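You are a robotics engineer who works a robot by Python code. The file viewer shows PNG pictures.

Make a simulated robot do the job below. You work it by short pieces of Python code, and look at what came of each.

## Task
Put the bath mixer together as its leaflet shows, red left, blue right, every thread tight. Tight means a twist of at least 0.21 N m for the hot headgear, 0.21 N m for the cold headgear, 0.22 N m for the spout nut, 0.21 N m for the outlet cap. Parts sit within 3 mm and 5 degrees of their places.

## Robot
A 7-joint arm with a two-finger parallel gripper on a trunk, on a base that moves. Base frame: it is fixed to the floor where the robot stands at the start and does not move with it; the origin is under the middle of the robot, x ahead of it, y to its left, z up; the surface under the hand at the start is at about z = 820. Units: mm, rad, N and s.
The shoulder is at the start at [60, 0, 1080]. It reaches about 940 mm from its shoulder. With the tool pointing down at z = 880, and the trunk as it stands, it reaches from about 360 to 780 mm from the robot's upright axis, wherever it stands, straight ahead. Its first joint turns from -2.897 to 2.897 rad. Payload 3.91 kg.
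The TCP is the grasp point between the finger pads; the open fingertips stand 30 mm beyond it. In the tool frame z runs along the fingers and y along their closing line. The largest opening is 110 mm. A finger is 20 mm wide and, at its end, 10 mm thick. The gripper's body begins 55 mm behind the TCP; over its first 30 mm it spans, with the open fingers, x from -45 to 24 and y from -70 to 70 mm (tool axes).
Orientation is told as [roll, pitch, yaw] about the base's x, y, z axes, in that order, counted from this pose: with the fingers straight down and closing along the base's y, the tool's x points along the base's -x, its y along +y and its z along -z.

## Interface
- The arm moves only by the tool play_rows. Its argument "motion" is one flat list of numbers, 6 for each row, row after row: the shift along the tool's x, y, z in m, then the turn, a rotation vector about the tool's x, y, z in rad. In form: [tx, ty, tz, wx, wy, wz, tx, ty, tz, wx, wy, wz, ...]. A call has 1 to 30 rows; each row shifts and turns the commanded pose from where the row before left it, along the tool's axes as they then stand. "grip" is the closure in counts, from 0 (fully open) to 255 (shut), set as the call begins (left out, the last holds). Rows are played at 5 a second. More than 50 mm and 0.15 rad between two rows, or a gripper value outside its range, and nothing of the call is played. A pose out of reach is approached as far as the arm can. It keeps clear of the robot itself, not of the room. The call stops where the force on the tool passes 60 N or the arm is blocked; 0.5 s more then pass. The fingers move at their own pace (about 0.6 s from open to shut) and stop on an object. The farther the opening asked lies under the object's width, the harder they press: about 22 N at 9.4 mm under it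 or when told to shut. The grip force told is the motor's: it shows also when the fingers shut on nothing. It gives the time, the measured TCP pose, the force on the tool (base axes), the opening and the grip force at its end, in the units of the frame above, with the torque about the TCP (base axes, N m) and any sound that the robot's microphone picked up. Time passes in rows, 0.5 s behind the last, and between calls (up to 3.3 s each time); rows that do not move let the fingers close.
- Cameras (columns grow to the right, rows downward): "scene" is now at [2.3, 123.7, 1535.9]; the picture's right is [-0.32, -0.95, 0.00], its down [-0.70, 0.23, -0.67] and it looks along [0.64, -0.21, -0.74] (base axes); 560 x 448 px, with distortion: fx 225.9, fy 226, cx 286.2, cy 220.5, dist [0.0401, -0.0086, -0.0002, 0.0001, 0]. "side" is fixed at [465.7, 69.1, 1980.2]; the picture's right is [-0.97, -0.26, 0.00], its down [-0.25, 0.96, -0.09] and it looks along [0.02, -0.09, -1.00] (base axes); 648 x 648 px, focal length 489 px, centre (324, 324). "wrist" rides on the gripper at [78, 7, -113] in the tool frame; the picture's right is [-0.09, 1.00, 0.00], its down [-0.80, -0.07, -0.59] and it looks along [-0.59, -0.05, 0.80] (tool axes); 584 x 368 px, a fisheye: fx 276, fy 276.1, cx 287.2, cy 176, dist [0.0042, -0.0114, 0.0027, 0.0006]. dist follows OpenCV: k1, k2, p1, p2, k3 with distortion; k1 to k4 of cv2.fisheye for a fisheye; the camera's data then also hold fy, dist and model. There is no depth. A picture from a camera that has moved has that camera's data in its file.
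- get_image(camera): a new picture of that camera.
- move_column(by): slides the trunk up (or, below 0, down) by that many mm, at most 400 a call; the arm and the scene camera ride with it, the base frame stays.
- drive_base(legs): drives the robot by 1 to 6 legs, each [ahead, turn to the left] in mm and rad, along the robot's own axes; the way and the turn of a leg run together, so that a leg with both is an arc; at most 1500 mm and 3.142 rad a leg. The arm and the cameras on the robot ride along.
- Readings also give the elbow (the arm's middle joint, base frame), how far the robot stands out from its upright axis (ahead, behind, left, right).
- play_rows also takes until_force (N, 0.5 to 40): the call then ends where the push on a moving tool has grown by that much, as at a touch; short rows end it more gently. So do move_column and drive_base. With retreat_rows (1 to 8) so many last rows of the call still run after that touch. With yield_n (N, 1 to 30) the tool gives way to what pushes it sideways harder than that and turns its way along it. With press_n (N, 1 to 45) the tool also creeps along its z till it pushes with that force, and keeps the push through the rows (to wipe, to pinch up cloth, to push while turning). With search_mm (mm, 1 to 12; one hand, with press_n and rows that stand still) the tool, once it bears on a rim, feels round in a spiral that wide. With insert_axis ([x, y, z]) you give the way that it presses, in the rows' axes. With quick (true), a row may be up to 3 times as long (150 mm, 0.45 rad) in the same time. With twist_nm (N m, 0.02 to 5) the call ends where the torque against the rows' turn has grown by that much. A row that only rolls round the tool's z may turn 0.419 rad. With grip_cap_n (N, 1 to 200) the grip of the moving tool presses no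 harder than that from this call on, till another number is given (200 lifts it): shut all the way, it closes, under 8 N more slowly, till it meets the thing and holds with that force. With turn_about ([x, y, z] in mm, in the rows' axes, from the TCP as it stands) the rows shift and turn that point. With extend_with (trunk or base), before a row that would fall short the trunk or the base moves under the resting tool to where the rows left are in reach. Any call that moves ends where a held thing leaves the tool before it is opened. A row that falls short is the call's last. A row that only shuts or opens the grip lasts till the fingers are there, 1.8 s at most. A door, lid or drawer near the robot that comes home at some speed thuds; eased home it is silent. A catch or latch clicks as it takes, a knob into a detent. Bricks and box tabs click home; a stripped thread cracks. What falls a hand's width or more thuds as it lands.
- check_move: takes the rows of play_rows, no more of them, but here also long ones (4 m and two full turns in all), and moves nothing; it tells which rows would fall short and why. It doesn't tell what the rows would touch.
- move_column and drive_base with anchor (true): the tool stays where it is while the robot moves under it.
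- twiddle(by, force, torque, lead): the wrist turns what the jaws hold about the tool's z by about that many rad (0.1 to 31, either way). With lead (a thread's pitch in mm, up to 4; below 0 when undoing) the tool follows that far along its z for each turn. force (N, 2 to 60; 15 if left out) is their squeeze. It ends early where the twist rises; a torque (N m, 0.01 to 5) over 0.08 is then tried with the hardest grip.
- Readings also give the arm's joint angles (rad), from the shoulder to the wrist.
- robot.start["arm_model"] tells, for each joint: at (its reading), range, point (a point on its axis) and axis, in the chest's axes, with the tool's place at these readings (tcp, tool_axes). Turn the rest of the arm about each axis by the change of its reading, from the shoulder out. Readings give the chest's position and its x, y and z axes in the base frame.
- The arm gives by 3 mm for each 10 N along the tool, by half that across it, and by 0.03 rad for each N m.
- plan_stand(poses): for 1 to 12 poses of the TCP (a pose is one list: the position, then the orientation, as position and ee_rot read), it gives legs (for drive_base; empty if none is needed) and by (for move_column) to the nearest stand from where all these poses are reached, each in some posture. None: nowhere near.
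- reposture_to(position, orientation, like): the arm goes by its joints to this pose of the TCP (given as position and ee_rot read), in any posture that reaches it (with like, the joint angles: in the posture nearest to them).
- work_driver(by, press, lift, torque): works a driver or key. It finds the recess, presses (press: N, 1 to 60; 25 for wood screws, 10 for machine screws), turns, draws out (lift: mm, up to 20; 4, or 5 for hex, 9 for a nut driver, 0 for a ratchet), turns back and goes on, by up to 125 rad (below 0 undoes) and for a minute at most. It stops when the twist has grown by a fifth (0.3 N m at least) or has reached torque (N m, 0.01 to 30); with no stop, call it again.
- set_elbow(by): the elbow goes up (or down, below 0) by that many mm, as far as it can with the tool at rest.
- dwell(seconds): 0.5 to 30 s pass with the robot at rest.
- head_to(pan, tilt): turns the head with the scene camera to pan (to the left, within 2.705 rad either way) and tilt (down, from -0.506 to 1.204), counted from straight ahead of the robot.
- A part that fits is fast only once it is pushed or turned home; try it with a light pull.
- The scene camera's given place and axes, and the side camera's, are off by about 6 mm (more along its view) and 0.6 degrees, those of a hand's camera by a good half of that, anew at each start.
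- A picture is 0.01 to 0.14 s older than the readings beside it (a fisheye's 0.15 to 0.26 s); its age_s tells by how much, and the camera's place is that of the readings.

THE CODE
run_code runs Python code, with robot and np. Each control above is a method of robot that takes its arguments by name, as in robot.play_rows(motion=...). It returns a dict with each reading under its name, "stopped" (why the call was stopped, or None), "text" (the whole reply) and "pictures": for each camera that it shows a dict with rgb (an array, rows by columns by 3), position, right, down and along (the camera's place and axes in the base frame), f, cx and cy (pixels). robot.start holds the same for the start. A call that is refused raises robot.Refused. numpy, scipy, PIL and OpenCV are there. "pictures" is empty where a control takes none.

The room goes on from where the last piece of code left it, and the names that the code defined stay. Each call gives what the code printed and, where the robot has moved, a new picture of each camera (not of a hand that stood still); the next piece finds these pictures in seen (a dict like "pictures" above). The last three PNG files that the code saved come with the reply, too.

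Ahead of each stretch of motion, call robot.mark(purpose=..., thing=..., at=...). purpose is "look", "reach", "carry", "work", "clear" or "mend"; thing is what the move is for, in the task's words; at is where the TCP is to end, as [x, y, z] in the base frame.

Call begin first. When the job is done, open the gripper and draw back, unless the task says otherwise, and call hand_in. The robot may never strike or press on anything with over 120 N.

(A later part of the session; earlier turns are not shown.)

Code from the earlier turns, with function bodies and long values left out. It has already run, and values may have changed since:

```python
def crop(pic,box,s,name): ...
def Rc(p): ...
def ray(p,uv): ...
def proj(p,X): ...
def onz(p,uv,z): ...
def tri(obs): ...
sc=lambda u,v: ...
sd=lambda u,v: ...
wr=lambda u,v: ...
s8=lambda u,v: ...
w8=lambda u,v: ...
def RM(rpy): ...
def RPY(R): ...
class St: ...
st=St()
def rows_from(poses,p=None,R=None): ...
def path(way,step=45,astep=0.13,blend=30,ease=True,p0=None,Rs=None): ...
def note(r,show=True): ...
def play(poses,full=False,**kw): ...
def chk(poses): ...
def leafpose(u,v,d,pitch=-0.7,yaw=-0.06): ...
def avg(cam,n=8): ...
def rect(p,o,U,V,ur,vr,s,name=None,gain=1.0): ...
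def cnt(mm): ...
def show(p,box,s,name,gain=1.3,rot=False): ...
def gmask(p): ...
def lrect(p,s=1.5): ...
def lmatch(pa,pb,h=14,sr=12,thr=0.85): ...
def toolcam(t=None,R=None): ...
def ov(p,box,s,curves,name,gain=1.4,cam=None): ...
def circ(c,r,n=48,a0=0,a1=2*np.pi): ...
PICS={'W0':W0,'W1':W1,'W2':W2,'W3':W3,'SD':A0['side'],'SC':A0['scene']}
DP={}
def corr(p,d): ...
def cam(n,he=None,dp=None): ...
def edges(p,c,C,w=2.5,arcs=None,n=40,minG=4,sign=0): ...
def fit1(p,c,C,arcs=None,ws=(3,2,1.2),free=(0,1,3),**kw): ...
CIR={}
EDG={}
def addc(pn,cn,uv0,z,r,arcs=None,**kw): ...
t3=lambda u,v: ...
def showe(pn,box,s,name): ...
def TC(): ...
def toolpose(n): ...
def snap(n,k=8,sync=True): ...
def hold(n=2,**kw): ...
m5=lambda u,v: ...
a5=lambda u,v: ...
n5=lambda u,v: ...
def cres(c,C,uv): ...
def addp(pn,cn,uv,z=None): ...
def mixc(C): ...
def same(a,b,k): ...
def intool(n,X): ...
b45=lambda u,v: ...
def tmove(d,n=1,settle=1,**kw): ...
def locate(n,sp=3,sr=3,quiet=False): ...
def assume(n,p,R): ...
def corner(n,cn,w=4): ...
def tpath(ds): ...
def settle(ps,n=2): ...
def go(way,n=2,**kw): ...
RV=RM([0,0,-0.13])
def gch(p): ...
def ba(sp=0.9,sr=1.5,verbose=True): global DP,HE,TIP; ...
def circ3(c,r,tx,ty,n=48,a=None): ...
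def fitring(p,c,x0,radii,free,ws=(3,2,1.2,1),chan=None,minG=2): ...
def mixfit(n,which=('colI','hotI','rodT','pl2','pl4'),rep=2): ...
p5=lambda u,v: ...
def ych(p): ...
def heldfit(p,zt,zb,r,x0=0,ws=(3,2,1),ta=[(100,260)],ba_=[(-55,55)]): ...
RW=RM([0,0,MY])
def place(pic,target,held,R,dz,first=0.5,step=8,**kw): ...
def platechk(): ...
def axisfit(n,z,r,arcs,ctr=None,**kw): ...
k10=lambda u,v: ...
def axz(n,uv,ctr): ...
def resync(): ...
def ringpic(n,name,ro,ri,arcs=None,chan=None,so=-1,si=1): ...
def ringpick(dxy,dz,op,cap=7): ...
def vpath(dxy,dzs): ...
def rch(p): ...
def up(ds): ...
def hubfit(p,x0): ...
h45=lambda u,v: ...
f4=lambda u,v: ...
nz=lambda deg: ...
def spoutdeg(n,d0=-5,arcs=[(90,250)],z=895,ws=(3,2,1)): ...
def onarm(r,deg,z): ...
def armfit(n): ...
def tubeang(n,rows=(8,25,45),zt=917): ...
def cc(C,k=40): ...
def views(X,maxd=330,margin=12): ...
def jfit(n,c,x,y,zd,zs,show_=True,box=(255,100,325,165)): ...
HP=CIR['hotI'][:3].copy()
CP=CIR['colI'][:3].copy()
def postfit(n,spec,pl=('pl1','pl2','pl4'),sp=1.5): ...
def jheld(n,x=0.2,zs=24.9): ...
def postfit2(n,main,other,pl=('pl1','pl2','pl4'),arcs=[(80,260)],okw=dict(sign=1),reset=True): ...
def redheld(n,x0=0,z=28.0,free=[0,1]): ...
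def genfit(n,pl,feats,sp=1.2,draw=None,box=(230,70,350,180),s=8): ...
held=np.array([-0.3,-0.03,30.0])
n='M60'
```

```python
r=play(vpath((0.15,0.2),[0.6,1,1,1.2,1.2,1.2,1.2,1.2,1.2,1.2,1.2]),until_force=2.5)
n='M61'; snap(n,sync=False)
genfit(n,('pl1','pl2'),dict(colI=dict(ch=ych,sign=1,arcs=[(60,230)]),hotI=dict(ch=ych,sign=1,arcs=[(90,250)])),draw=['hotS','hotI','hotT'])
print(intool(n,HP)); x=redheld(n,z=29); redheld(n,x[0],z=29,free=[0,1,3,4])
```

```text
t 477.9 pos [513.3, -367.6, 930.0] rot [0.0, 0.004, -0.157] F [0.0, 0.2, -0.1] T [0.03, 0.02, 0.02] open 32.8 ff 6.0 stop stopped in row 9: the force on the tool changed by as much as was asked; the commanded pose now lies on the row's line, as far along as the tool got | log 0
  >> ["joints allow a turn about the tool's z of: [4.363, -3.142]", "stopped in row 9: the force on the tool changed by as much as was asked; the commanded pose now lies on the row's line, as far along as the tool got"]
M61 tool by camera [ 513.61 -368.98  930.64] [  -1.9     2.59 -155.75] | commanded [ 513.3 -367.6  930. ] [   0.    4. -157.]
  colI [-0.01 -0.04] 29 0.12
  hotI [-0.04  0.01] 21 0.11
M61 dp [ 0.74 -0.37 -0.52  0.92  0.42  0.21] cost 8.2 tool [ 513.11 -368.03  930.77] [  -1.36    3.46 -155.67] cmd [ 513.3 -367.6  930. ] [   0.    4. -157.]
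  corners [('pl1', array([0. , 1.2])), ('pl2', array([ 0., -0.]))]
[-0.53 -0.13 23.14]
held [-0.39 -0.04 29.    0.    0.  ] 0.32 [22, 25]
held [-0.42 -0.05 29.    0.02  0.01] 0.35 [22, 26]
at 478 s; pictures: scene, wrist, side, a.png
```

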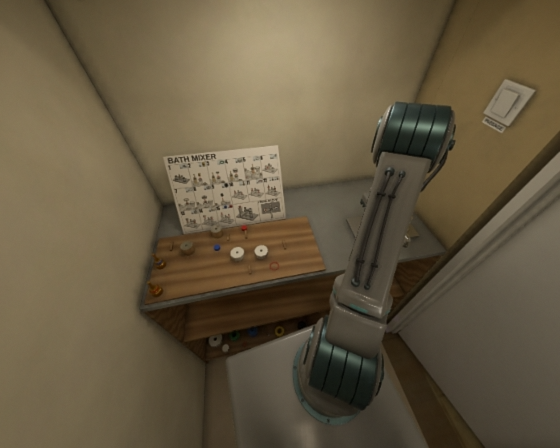

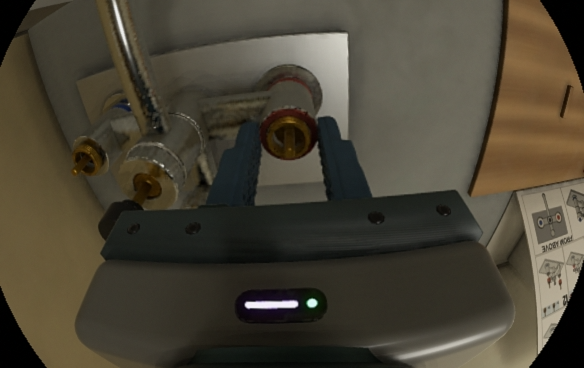

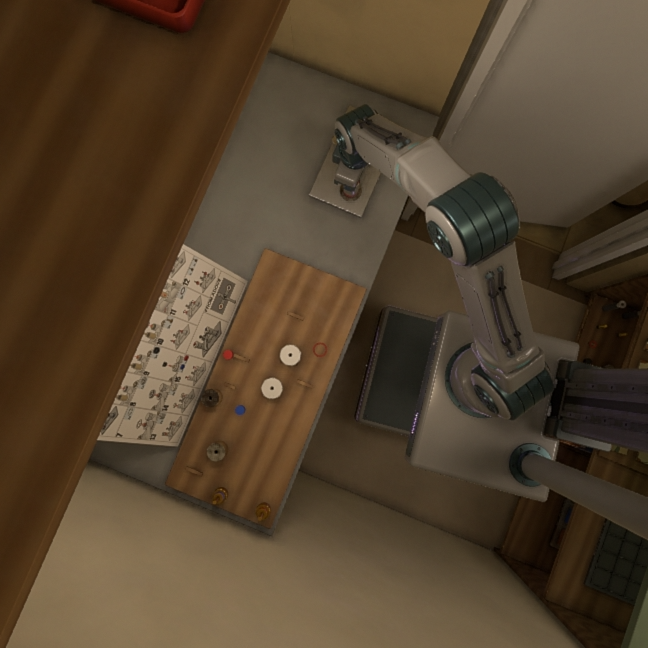

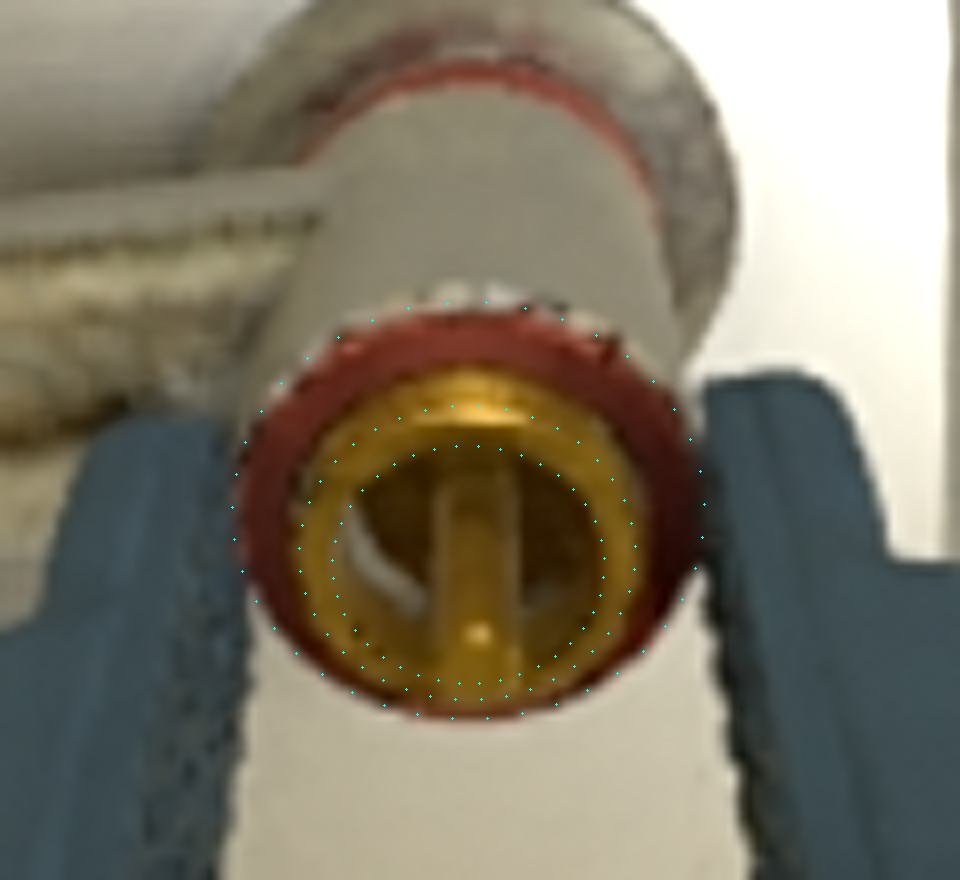

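```python
st.p,st.R=toolpose('M61')
robot.mark(purpose='clear',thing='first red washer',at=[513,-368,970])
p0=st.p.copy()
r=play([(p0,st.R.copy()),(p0+[0,0,2],st.R.copy())],grip=cnt(44),grip_cap_n=200)
J=CIR['rr2']
robot.mark(purpose='reach',thing='second red washer',at=list(np.r_[J[:2],860.]))
w=[(p0+[0,0,42],None),(np.r_[500,-200,965],RV),(np.r_[J[:2]+[0,-14],905],RV),(np.r_[J[:2],876],RV)]
r=go(w,n=3,step=44,blend=15)
n='P16'; snap(n,sync=False)
x,m,cn=fitring(PICS[n],cam(n),[J[0],J[1],830.8,0,0],[(17.15,-1,None,0),(12.8,1,None,0)],[0,1],chan=rch,ws=(5,3,2,1)); print(x,m,cn)
t=intool(n,x[:3]); print(t)
ov(PICS[n],np.array((230,70,350,180)),8,[cc(np.r_[x[:3],17.15]),cc(np.r_[x[:3],12.8])],'a.png',gain=1.8,cam=cam(n));
```

```text
t 478.8 pos [514.0, -368.2, 931.6] rot [0.0, 0.004, -0.157] F [0.1, 0.9, -0.3] T [0.04, -0.02, 0.01] open 44.0 ff 0.0 stop None | log 0
  >> ["joints allow a turn about the tool's z of: [4.363, -3.142]"]
t 481.9 pos [491.5, 22.6, 873.8] rot [-0.007, -0.002, -0.135] F [0.0, -0.2, 0.5] T [0.01, 0.01, -0.02] open 44.0 ff 0.1 stop None | log 0
  >> ['mean force: [0.02, 0.28, -0.29]', "joints allow a turn about the tool's z of: [3.84, -4.363]"]
P16 tool by camera [490.92  22.28 873.99] [  -6.46   -2.65 -134.52] | commanded [487.98  22.85 876.  ] [   0.    0. -130.]
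[489.35  23.46 830.8    0.     0.  ] 0.12753216518711763 [40, 40]
[ 1.82  1.24 43.18]
at 482 s; pictures: scene, wrist, side, a.png
```

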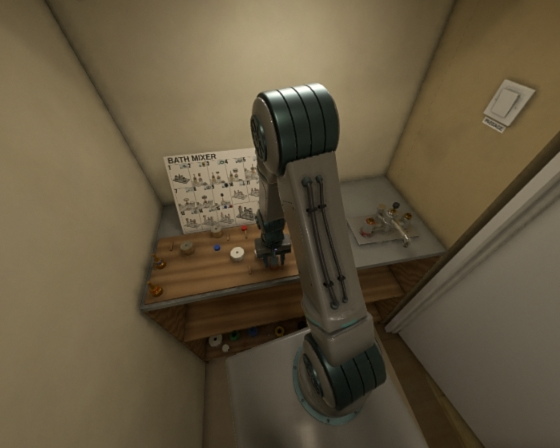

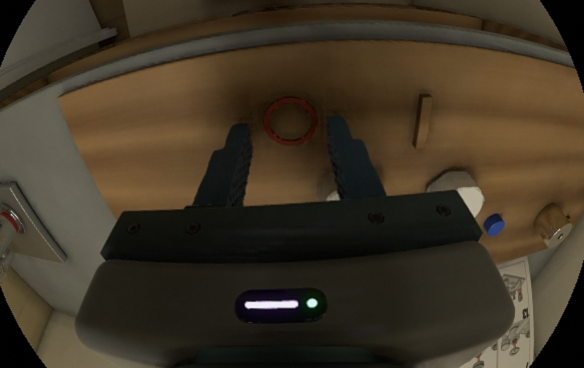

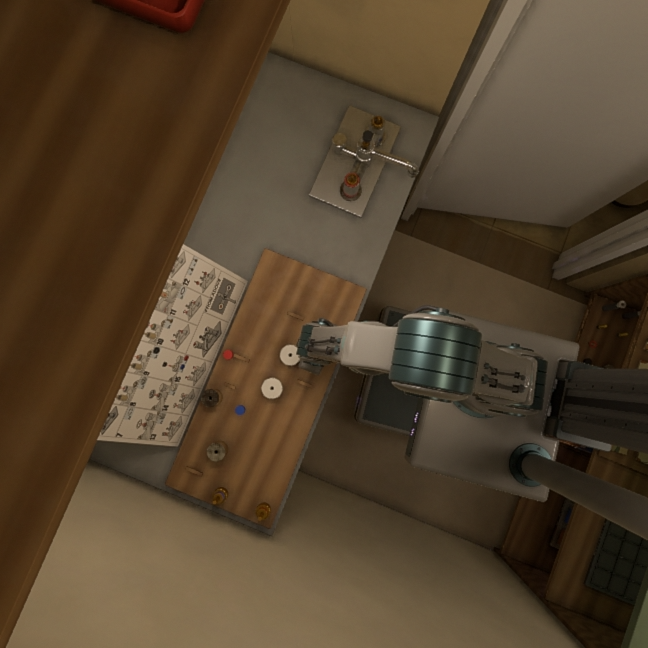

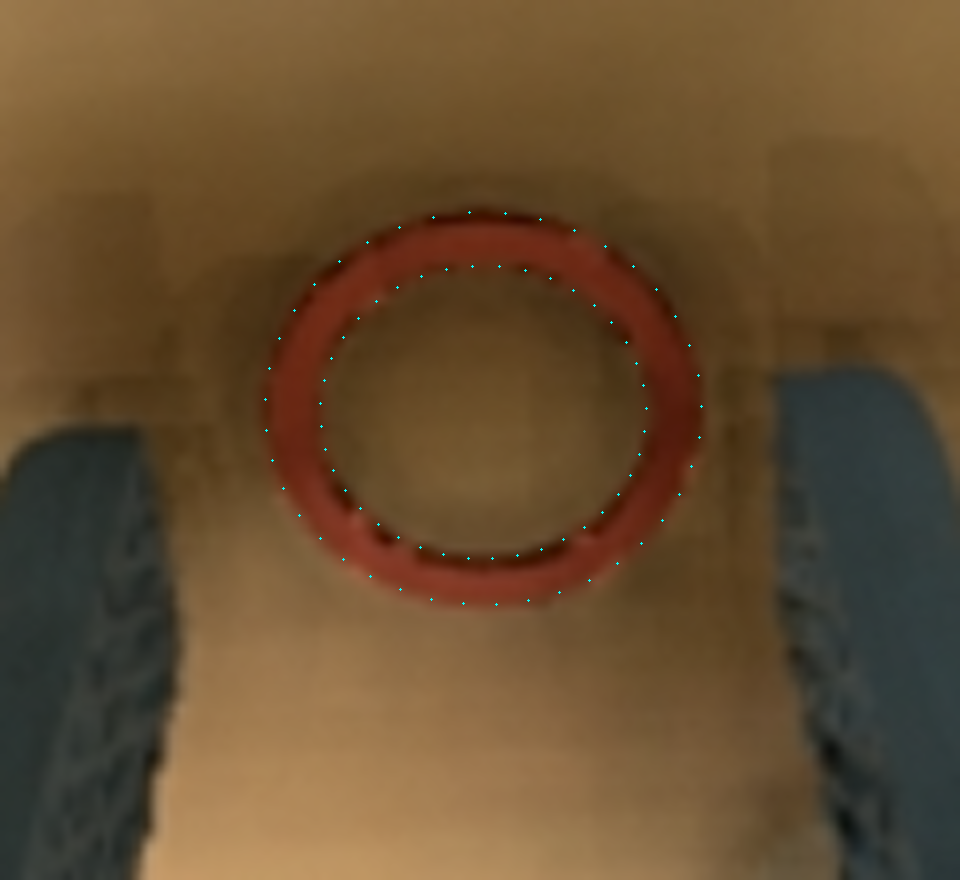

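```python
st.p,st.R=toolpose(n)
q=np.r_[x[:2],863.0]
P=[(st.p+(q-st.p)*np.array([0.7,0.7,0.45]),RV),(st.p+(q-st.p)*np.array([1,1,0.8]),RV),(q,RV)]+[(q-[0,0,1.7*(i+1)],RV) for i in range(4)]
r=play(P,until_force=3)
r=play(tpath([[0,0,1.0]]+[[0,0,0]]*4),grip=255,grip_cap_n=7)
n='G12'; snap(n,sync=False)
x=redheld(n,z=29); redheld(n,x[0],z=29,free=[0,1,3,4])
ov(PICS[n],np.array((230,80,350,180)),8,[cc(np.r_[x[:3],17.15]),cc(np.r_[x[:3],12.8])],'a.png',gain=2,cam=TC());
```

```text
t 483.8 pos [488.1, 23.8, 860.2] rot [0.002, -0.004, -0.127] F [-0.2, -0.7, 0.6] T [-0.03, 0.0, -0.01] open 44.0 ff 0.1 stop stopped in row 7: the force on the tool changed by as much as was asked; the commanded pose now lies on the row's line, as far along as the tool got | log 0
  >> ["joints allow a turn about the tool's z of: [4.014, -4.363]", "stopped in row 7: the force on the tool changed by as much as was asked; the commanded pose now lies on the row's line, as far along as the tool got"]
t 485.7 pos [488.1, 23.6, 860.1] rot [0.0, -0.002, -0.127] F [0.8, -0.4, 2.5] T [0.0, 0.02, 0.02] open 33.1 ff 6.7 stop None | log 0
  >> ['mean force: [0.09, -0.72, 3.6]', "joints allow a turn about the tool's z of: [4.014, -4.363]"]
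G12 tool by camera [488.32  22.37 859.5 ] [   0.44   -2.26 -126.68] | commanded [488.1  23.8 859.2] [   2.   -4. -127.]
held [ 0.49 -0.05 29.    0.    0.  ] 0.13 [24, 40]
held [ 0.5  -0.05 29.   -0.01  0.01] 0.23 [24, 40]
at 486 s; pictures: scene, wrist, side, a.png
```

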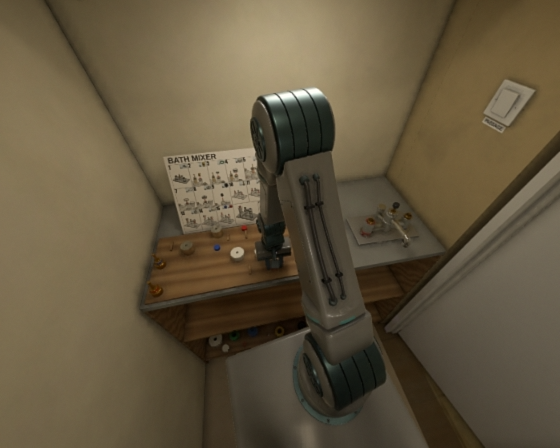

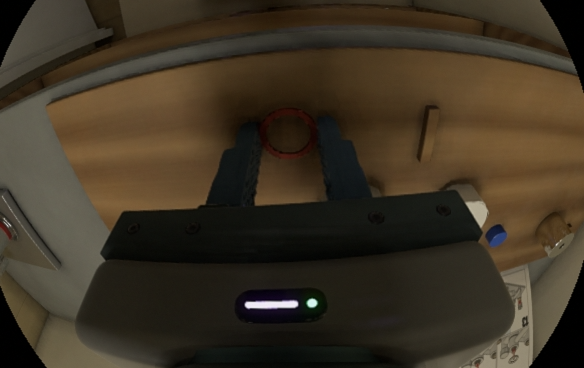

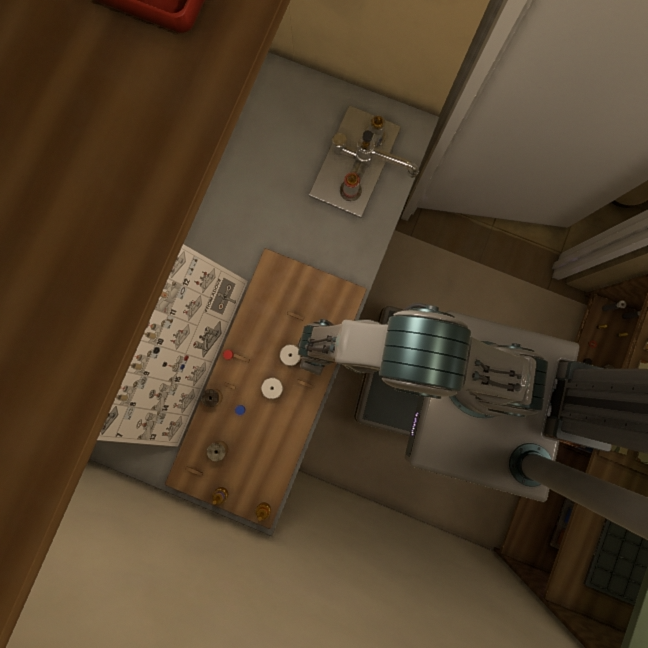

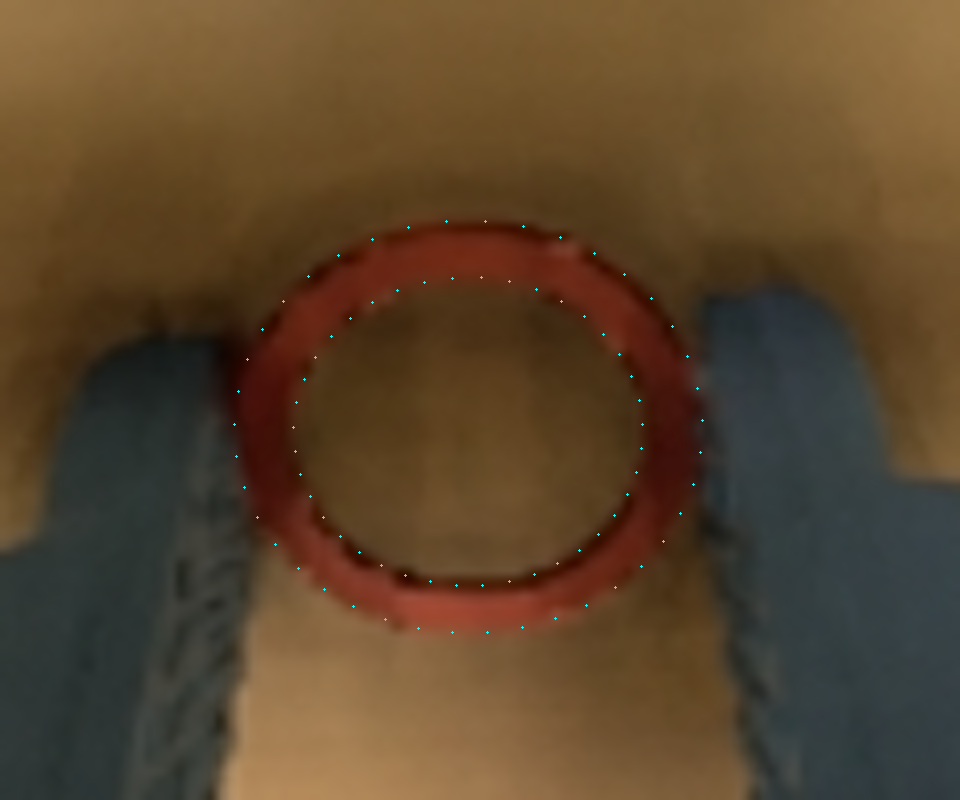

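```python
st.p,st.R=toolpose('G12'); st.p[2]-=1.0
tg=np.r_[CP[:2],907.6+30+8]
robot.mark(purpose='carry',thing='second red washer onto the cold post',at=list(np.r_[CP[:2],930.6]))
p0=st.p.copy()
w=[(p0+[0,0,30],RV),(np.r_[478,-250,1005],None),(np.r_[472,-440,1020],RW),(np.r_[CP[:2]+[-1,1],995],RW),(tg,RW)]
print(len(path(w,step=36,blend=15)))
r=go(w,n=3,step=36,blend=15)
n='M62'; snap(n,sync=False)
x=redheld(n,z=29); redheld(n,x[0],z=29,free=[0,1,3,4])
genfit(n,('pl1','pl3'),dict(knobT=dict(arcs=[(60,300)]),colS=dict(arcs=[(125,215),(-55,35)])),draw=['colS','colI','colT'])
print(intool(n,CP))
```

```text
19
t 490.2 pos [487.1, -516.8, 944.0] rot [0.005, 0.003, -0.157] F [-0.6, -0.5, -0.5] T [-0.02, -0.01, -0.02] open 33.1 ff 6.0 stop None | log 0
  >> ['mean force: [-0.07, 0.04, -0.26]', "joints allow a turn about the tool's z of: [4.363, -2.618]"]
M62 tool by camera [ 487.02 -516.82  946.02] [   4.53    2.27 -152.44] | commanded [ 490.11 -516.54  945.6 ] [   0.      0.   -155.66]
held [ 0.46  0.14 29.    0.    0.  ] 0.22 [16, 38]
held [ 0.5   0.43 29.    0.06 -0.  ] 0.29 [19, 37]
  knobT [0.22 0.11] 25 0.34
  colS [0.03 0.05] 25 0.28
M62 dp [-0.43 -0.42  0.75 -0.63  2.11 -0.83] cost 17.1 tool [ 487.15 -517.    945.21] [   5.68    1.54 -150.51] cmd [ 490.11 -516.54  945.6 ] [   0.      0.   -155.66]
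  corners [('pl1', array([-0.8,  0.7])), ('pl3', array([-0.8, -0.2]))]
[-2.91  0.68 37.58]
at 490 s; pictures: scene, wrist, side, a.png
```

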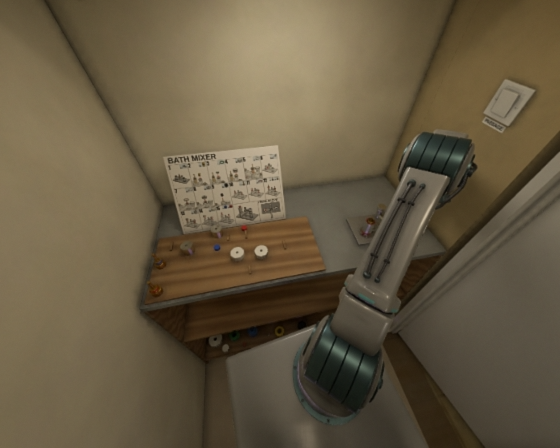

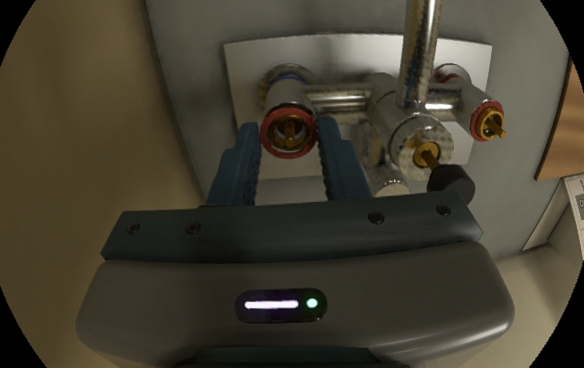

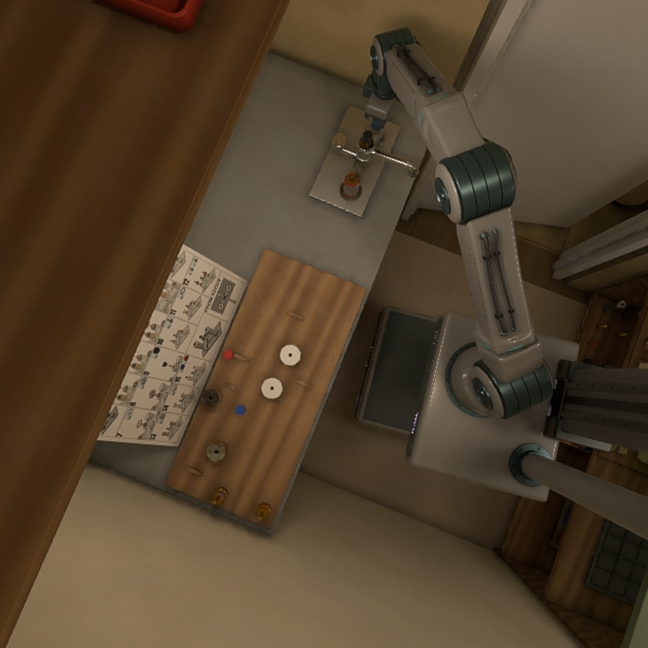

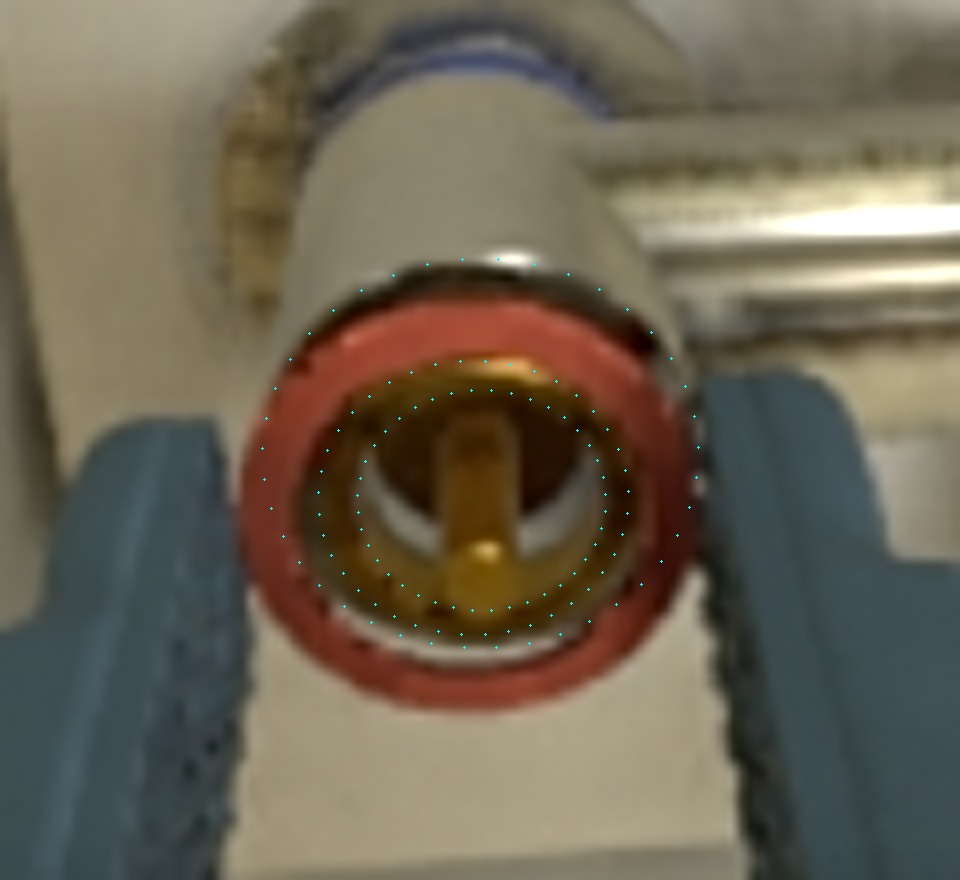

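```python
held=np.array([0.47,-0.03,30.0])
r=place('M62',CP,held,RW,2.0)
n='M63'; snap(n,sync=False)
genfit(n,('pl1','pl3'),dict(colS=dict(arcs=[(125,215)]),colI=dict(ch=ych,sign=1,arcs=[(90,250)])),draw=['colS','colI','colT'])
print(intool(n,CP)); x=redheld(n,z=29)
```

```text
t 491.1 pos [491.9, -516.2, 938.6] rot [-0.003, 0.004, -0.163] F [0.8, 0.0, -0.1] T [0.0, 0.0, 0.03] open 33.1 ff 6.4 stop None | log 0
  >> ['mean force: [0.1, -0.31, 0.1]', "joints allow a turn about the tool's z of: [4.363, -2.618]"]
M63 tool by camera [ 492.33 -516.36  939.72] [  -3.29    4.21 -164.3 ] | commanded [ 490.58 -516.59  939.63] [   0.      0.   -155.66]
  colS [0.08 0.13] 15 0.28
  colI [-0.08 -0.04] 27 0.12
M63 dp [-0.34 -0.61 -1.51  0.29  0.85 -2.51] cost 14.9 tool [ 490.9  -516.24  940.55] [  -4.06    4.58 -161.78] cmd [ 490.58 -516.59  939.63] [   0.      0.   -155.66]
  corners [('pl1', array([-0.1,  0.9])), ('pl3', array([-0. , -0.6]))]
[ 0.58 -0.3  32.93]
held [ 0.5  -0.08 29.    0.    0.  ] 0.26 [19, 37]
at 491 s; pictures: scene, wrist, side, a.png
```

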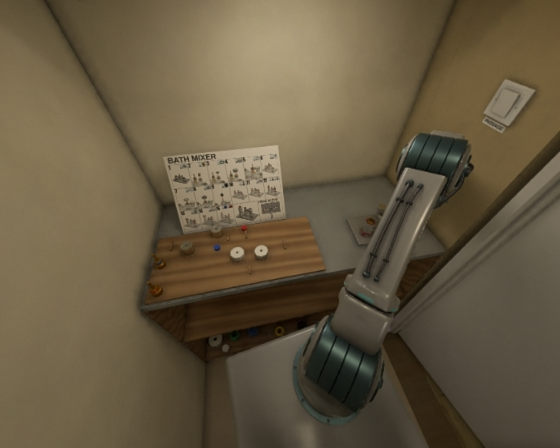

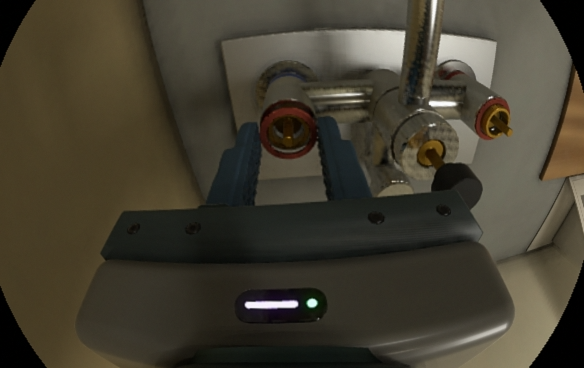

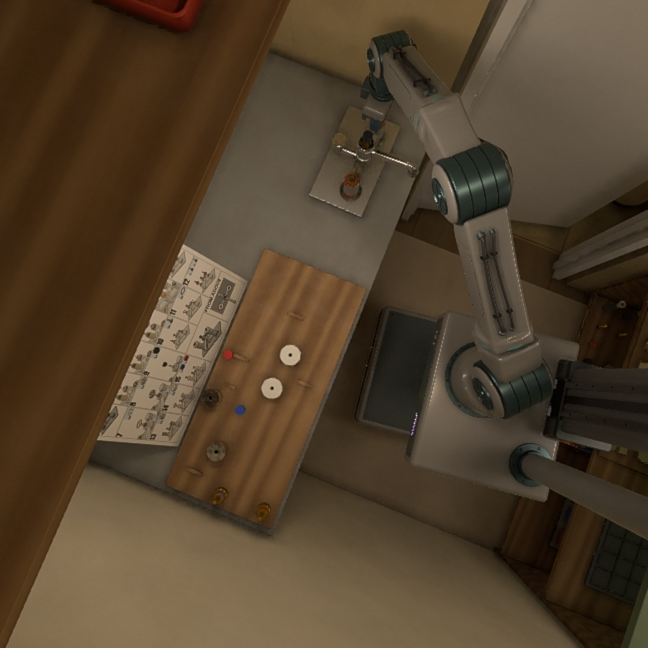

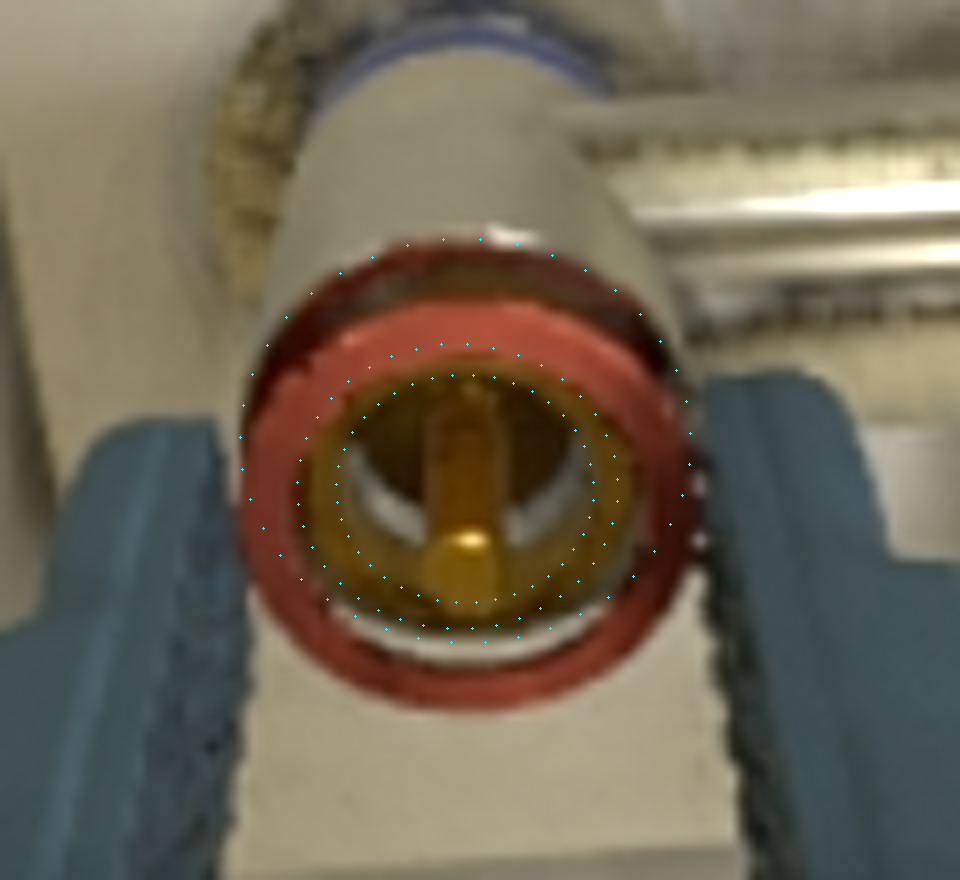

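```python
r=play(vpath((0.1,0),[1,1,1,1.2,1.2,1.2,1.2,1.2,1.2,1.2,1.2,1.2]),until_force=2.5)
n='M64'; snap(n,sync=False)
genfit(n,('pl1','pl3'),dict(colI=dict(ch=ych,sign=1,arcs=[(90,250)])),draw=['colS','colI','colT'])
print(intool(n,CP)); x=redheld(n,z=29); redheld(n,x[0],z=29,free=[0,1,3,4])
```

```text
t 492.6 pos [491.5, -516.5, 935.1] rot [-0.003, 0.005, -0.163] F [-0.7, 0.5, -1.4] T [0.04, 0.0, -0.03] open 33.1 ff 6.6 stop stopped in row 5: the force on the tool changed by as much as was asked; the commanded pose now lies on the row's line, as far along as the tool got | log 0
  >> ["joints allow a turn about the tool's z of: [4.363, -2.618]", "stopped in row 5: the force on the tool changed by as much as was asked; the commanded pose now lies on the row's line, as far along as the tool got"]
M64 tool by camera [ 490.86 -514.99  935.93] [  -1.99    5.16 -164.09] | commanded [ 491.5 -516.5  935.1] [  -3.    5. -163.]
  colI [-0.01  0.04] 19 0.3
M64 dp [-0.96  1.53 -0.06  0.18  0.32 -1.39] cost 15.6 tool [ 491.77 -516.17  936.87] [  -2.53    5.39 -162.78] cmd [ 491.5 -516.5  935.1] [  -3.    5. -163.]
  corners [('pl1', array([0.2, 2.1])), ('pl3', array([-0.9,  0.2]))]
[ 1.42 -0.56 29.26]
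held [ 0.74 -0.09 29.    0.    0.  ] 0.26 [16, 31]
held [ 0.49 -0.43 29.   -0.05  0.03] 0.22 [20, 33]
at 493 s; pictures: scene, wrist, side, a.png
```

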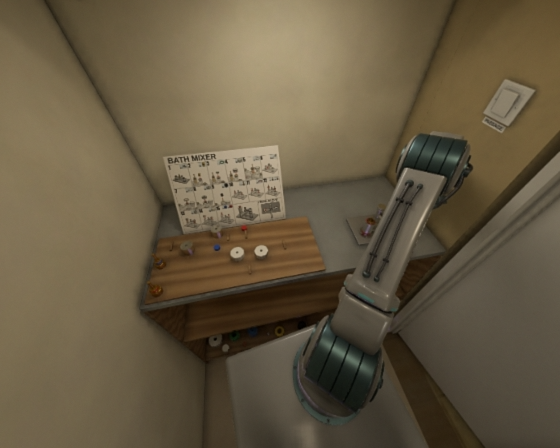

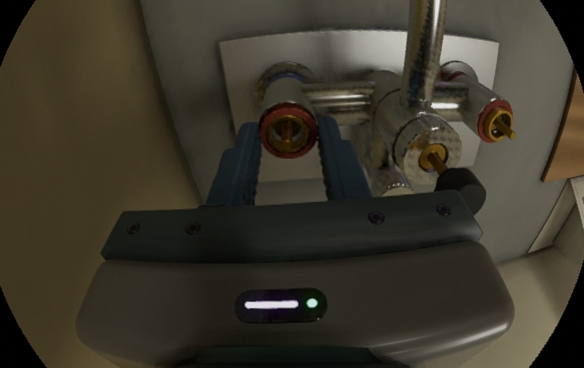

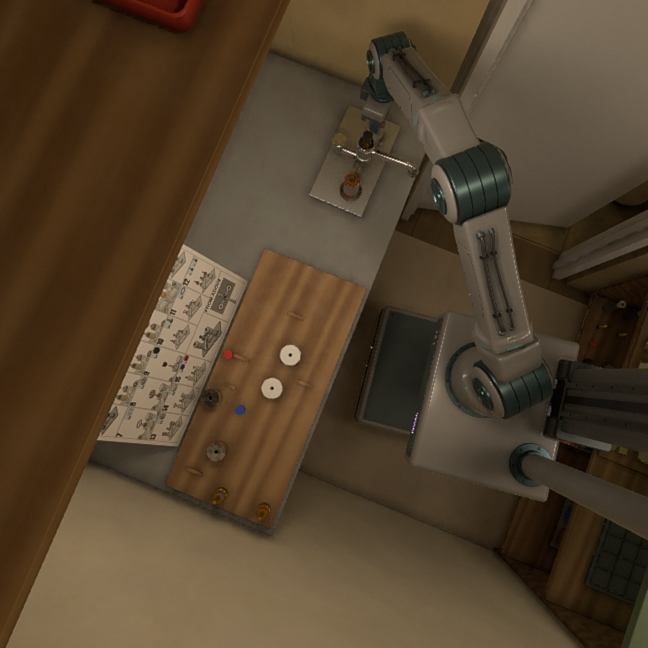

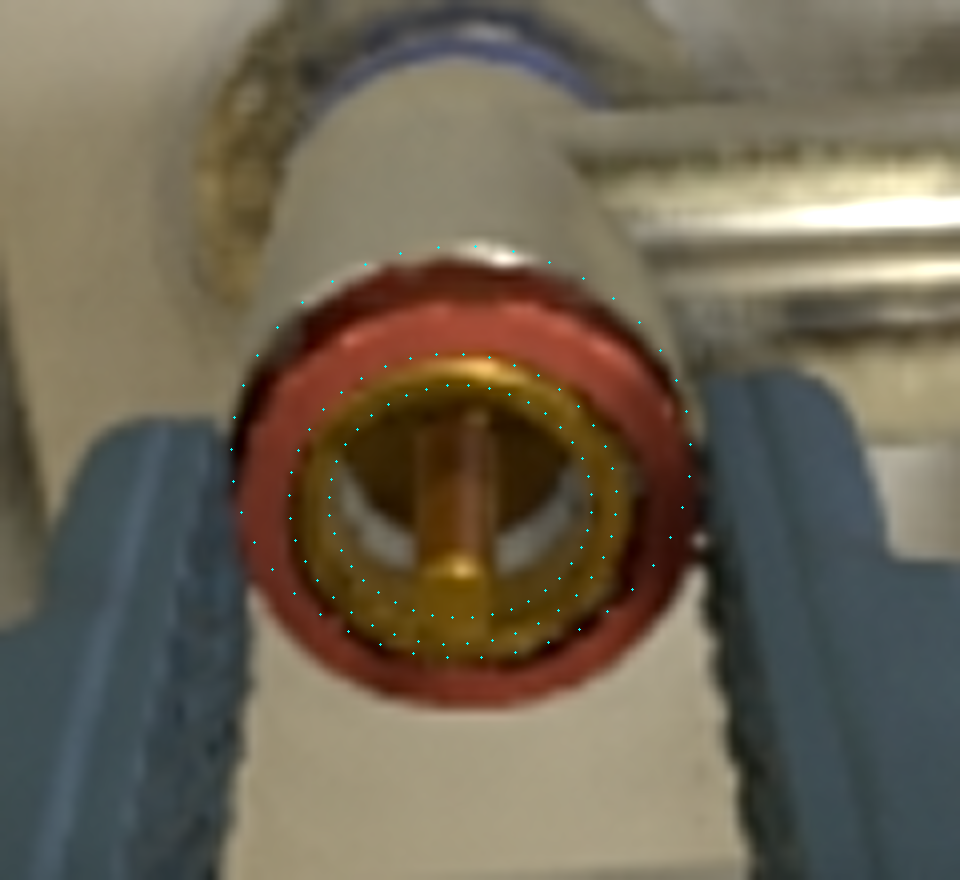

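```python
r=play(vpath((0,-0.3),[1,1,1,1.2,1.2,1.2,1.2,1.2]),until_force=3.2)
n='M65'; snap(n,sync=False)
genfit(n,('pl1','pl3'),dict(colI=dict(ch=ych,sign=1,arcs=[(90,250)])),draw=['colS','colI','colT'])
print(intool(n,CP)); x=redheld(n,z=29); redheld(n,x[0],z=29,free=[0,1,3,4])
```

```text
t 494.3 pos [491.7, -516.1, 931.4] rot [-0.005, 0.004, -0.163] F [-1.3, -2.7, -1.6] T [-0.07, -0.01, -0.02] open 33.1 ff 6.1 stop stopped in row 6: the force on the tool changed by as much as was asked; the commanded pose now lies on the row's line, as far along as the tool got | log 0
  >> ["joints allow a turn about the tool's z of: [4.363, -2.618]", "stopped in row 6: the force on the tool changed by as much as was asked; the commanded pose now lies on the row's line, as far along as the tool got"]
M65 tool by camera [ 490.67 -515.44  932.24] [  -4.41    5.33 -165.25] | commanded [ 491.7 -516.1  931.4] [  -5.    4. -163.]
  colI [-0.03  0.01] 22 0.16
M65 dp [-0.34  0.77  0.4  -0.14  1.28 -1.73] cost 9.6 tool [ 491.47 -515.83  932.38] [  -4.41    5.2  -163.1 ] cmd [ 491.7 -516.1  931.4] [  -5.    4. -163.]
  corners [('pl1', array([-0.1,  1.6])), ('pl3', array([-0.4, -0.5]))]
[ 1.1  -0.82 24.77]
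held [ 0.52 -0.2  29.    0.    0.  ] 0.31 [12, 28]
held [ 0.48 -0.21 29.   -0.01  0.02] 0.23 [12, 29]
at 494 s; pictures: scene, wrist, side, a.png
```

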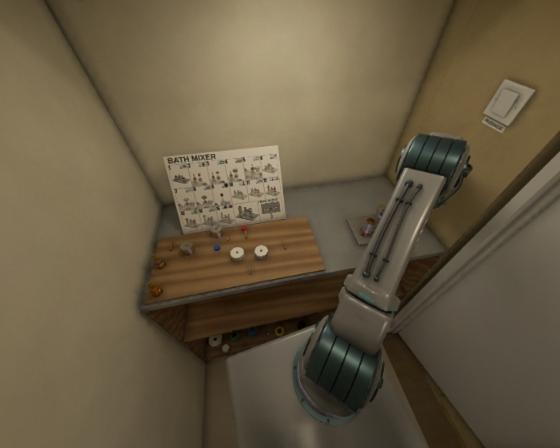

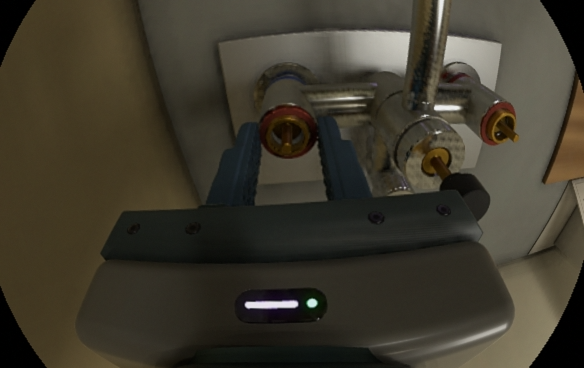

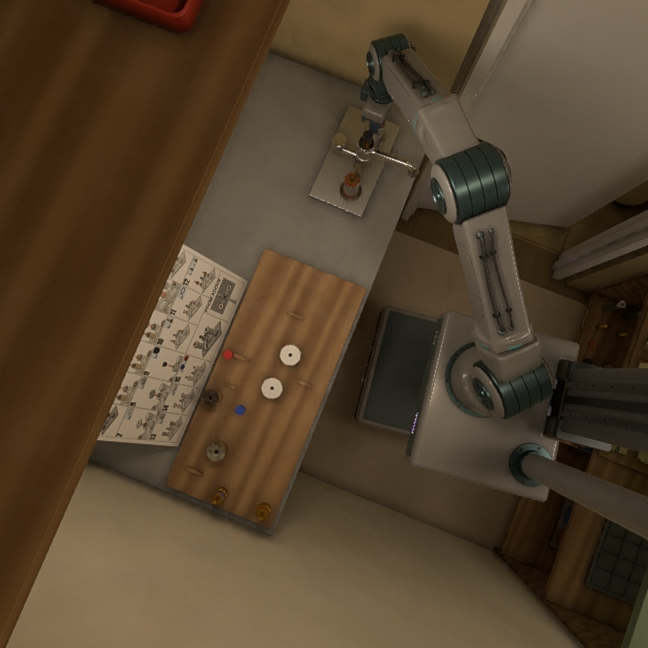

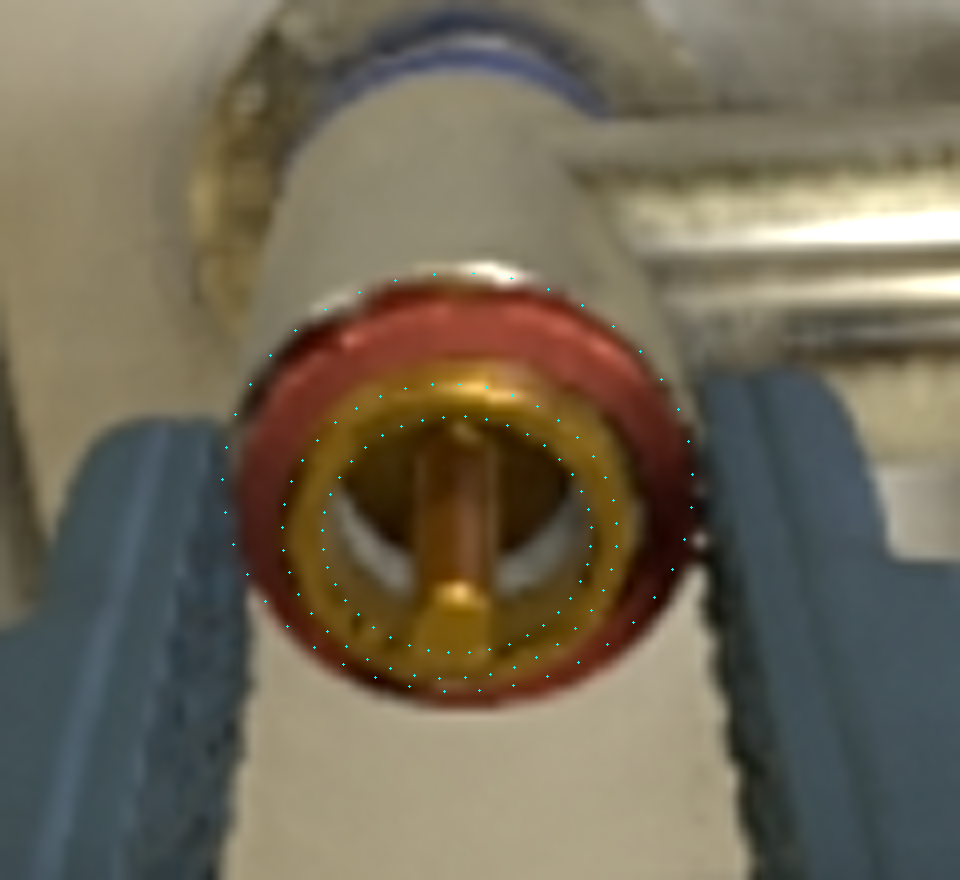

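```python
am=robot.start['arm_model']; print(am)
print(r['joint angles'] if 'joint angles' in r else [k for k in r.keys()])
S=avg('side',8); PICS['S66']=S
crop(S,(340,20,460,140),8,'a.png')
Sc=avg('scene',6); crop(Sc,(360,110,500,250),7,'b.png')
```

```text
{'at': [0.20106, -0.04136, 0.11205, 2.08165, 0.00506, 1.10113, -0.09146], 'range': [[-2.86234, 2.86234], [-1.46608, 2.05949], [-2.56563, 2.56563], [0.03491, 2.56563], [-2.86234, 2.86234], [-2.00713, 2.00713], [-3.00197, 3.00197]], 'point': [[60.0, -0.1, -159.9], [60.0, -0.1, 0.1], [55.4, 0.9, 114.0], [82.2, -0.3, 381.3], [198.7, -10.8, 364.3], [410.0, -30.2, 256.6], [410.1, -30.2, 186.6]], 'axis': [[0.0, 0.0001, -1.0], [0.1997, 0.9798, 0.0001], [-0.0405, 0.0082, 0.9991], [0.089, 0.996, -0.0046], [0.888, -0.0814, -0.4526], [0.0913, 0.9958, 0.0], [0.0, 0.0, -1.0]], 'slides': [False, False, False, False, False, False, False], 'tcp': [410.1, -30.2, 51.6], 'tool_axes': [[-1.0, 0.0, 0.0], [0.0, 1.0, 0.0], [0.0, 0.0, -1.0]]}
[0.874, 0.876, -0.138, 1.272, 0.119, 0.998, -0.866]
at 494 s; pictures: a.png, b.png
```

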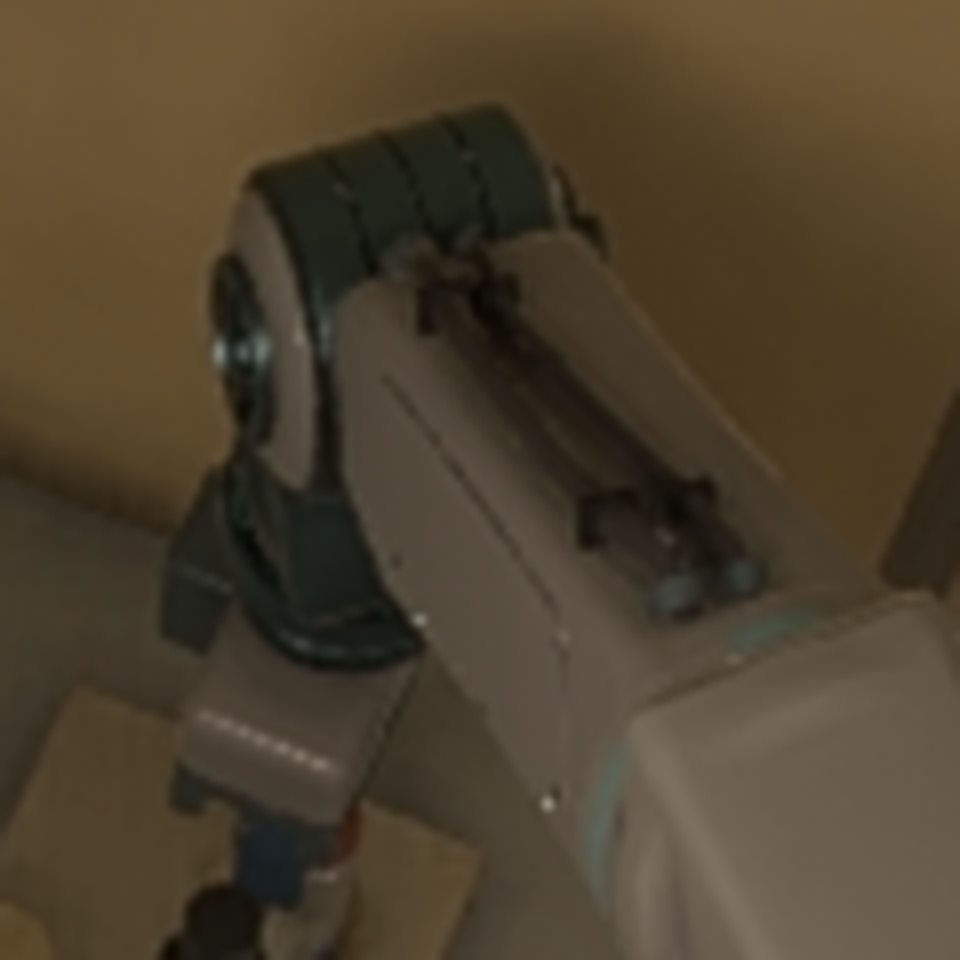

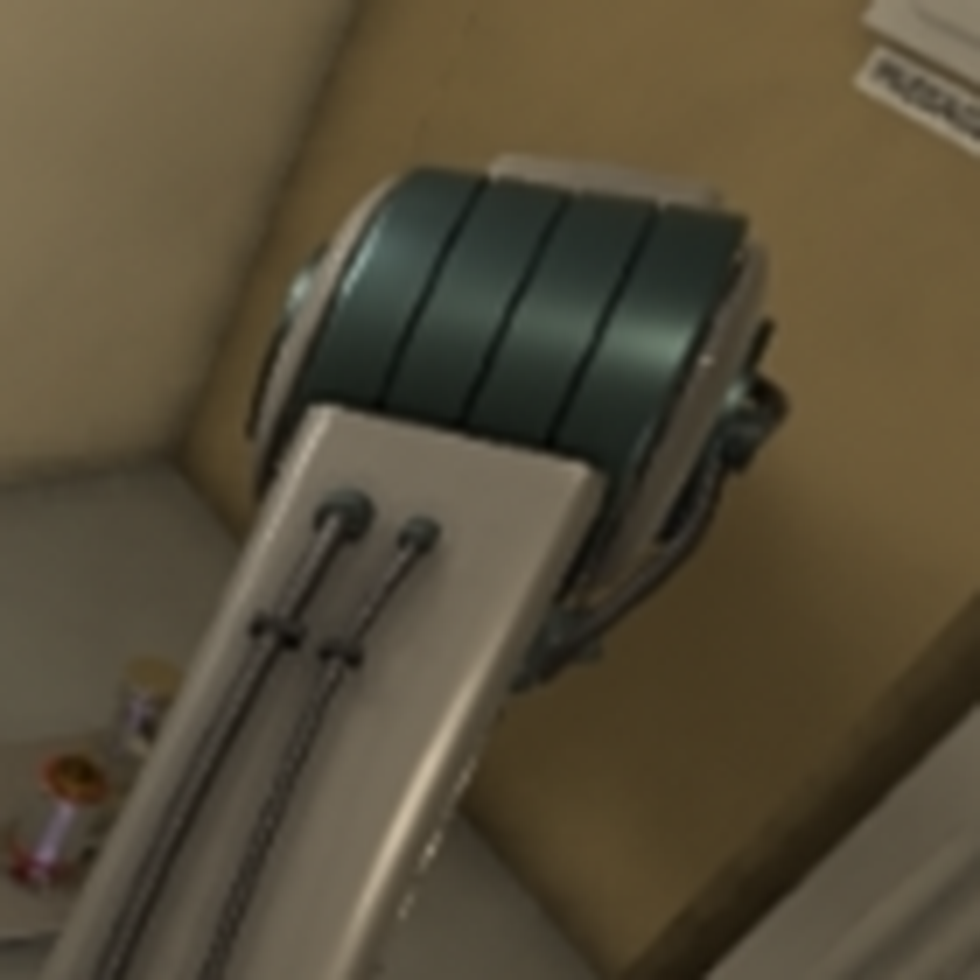

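```python
sd=cam('SD')
A=onz(sd,np.array([[272,53],[340,77],[438,115]]),820); print(A)
d=A[2]-A[0]; d/=np.linalg.norm(d); nn=np.array([-d[1],d[0],0]); print('cold post to right wall',abs((CP-A[0])@nn))
B=onz(sd,np.array([[92,462],[170,492],[272,535]]),820); print(B)
d=B[2]-B[0]; d/=np.linalg.norm(d); nl=np.array([-d[1],d[0],0]); print(d)
for k in('hhT','hhP','hhM','hhS','hhB','chT','chS','chP'): print(k,CIR[k],abs((CIR[k][:3]-B[0])@nl))
# wall line from wrist pictures
for k in ('P14','G10'):
    show(PICS[k],(470,0,584,230),4,'a.png' if k=='P14' else 'b.png',1.6)
```

```text
[[ 793.14 -670.68  820.  ]
 [ 610.97 -651.83  820.  ]
 [ 349.59 -616.32  820.  ]]
cold post to right wall 116.12798218796996
[[934.99 410.48 820.  ]
 [739.96 430.   820.  ]
 [486.11 463.27 820.  ]]
[-0.99  0.12  0.  ]
hhT [519.92 409.33 900.33   3.93] 49.62382614796233
hhP [519.91 409.33 900.33   0.  ] 49.62002389356815
hhM [519.96 409.29 862.18  11.24] 49.66133477670119
hhS [519.9  409.35 849.94  16.34] 49.60808403252305
hhB [519.91 409.33 829.7   16.34] 49.62537678420035
chT [623.34 401.04 900.33   3.9 ] 45.77173924284739
chS [623.34 401.04 849.94  16.34] 45.77173924284486
chP [623.34 401.04 900.33   0.  ] 45.77306165033046
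at 494 s; pictures: a.png, b.png
```

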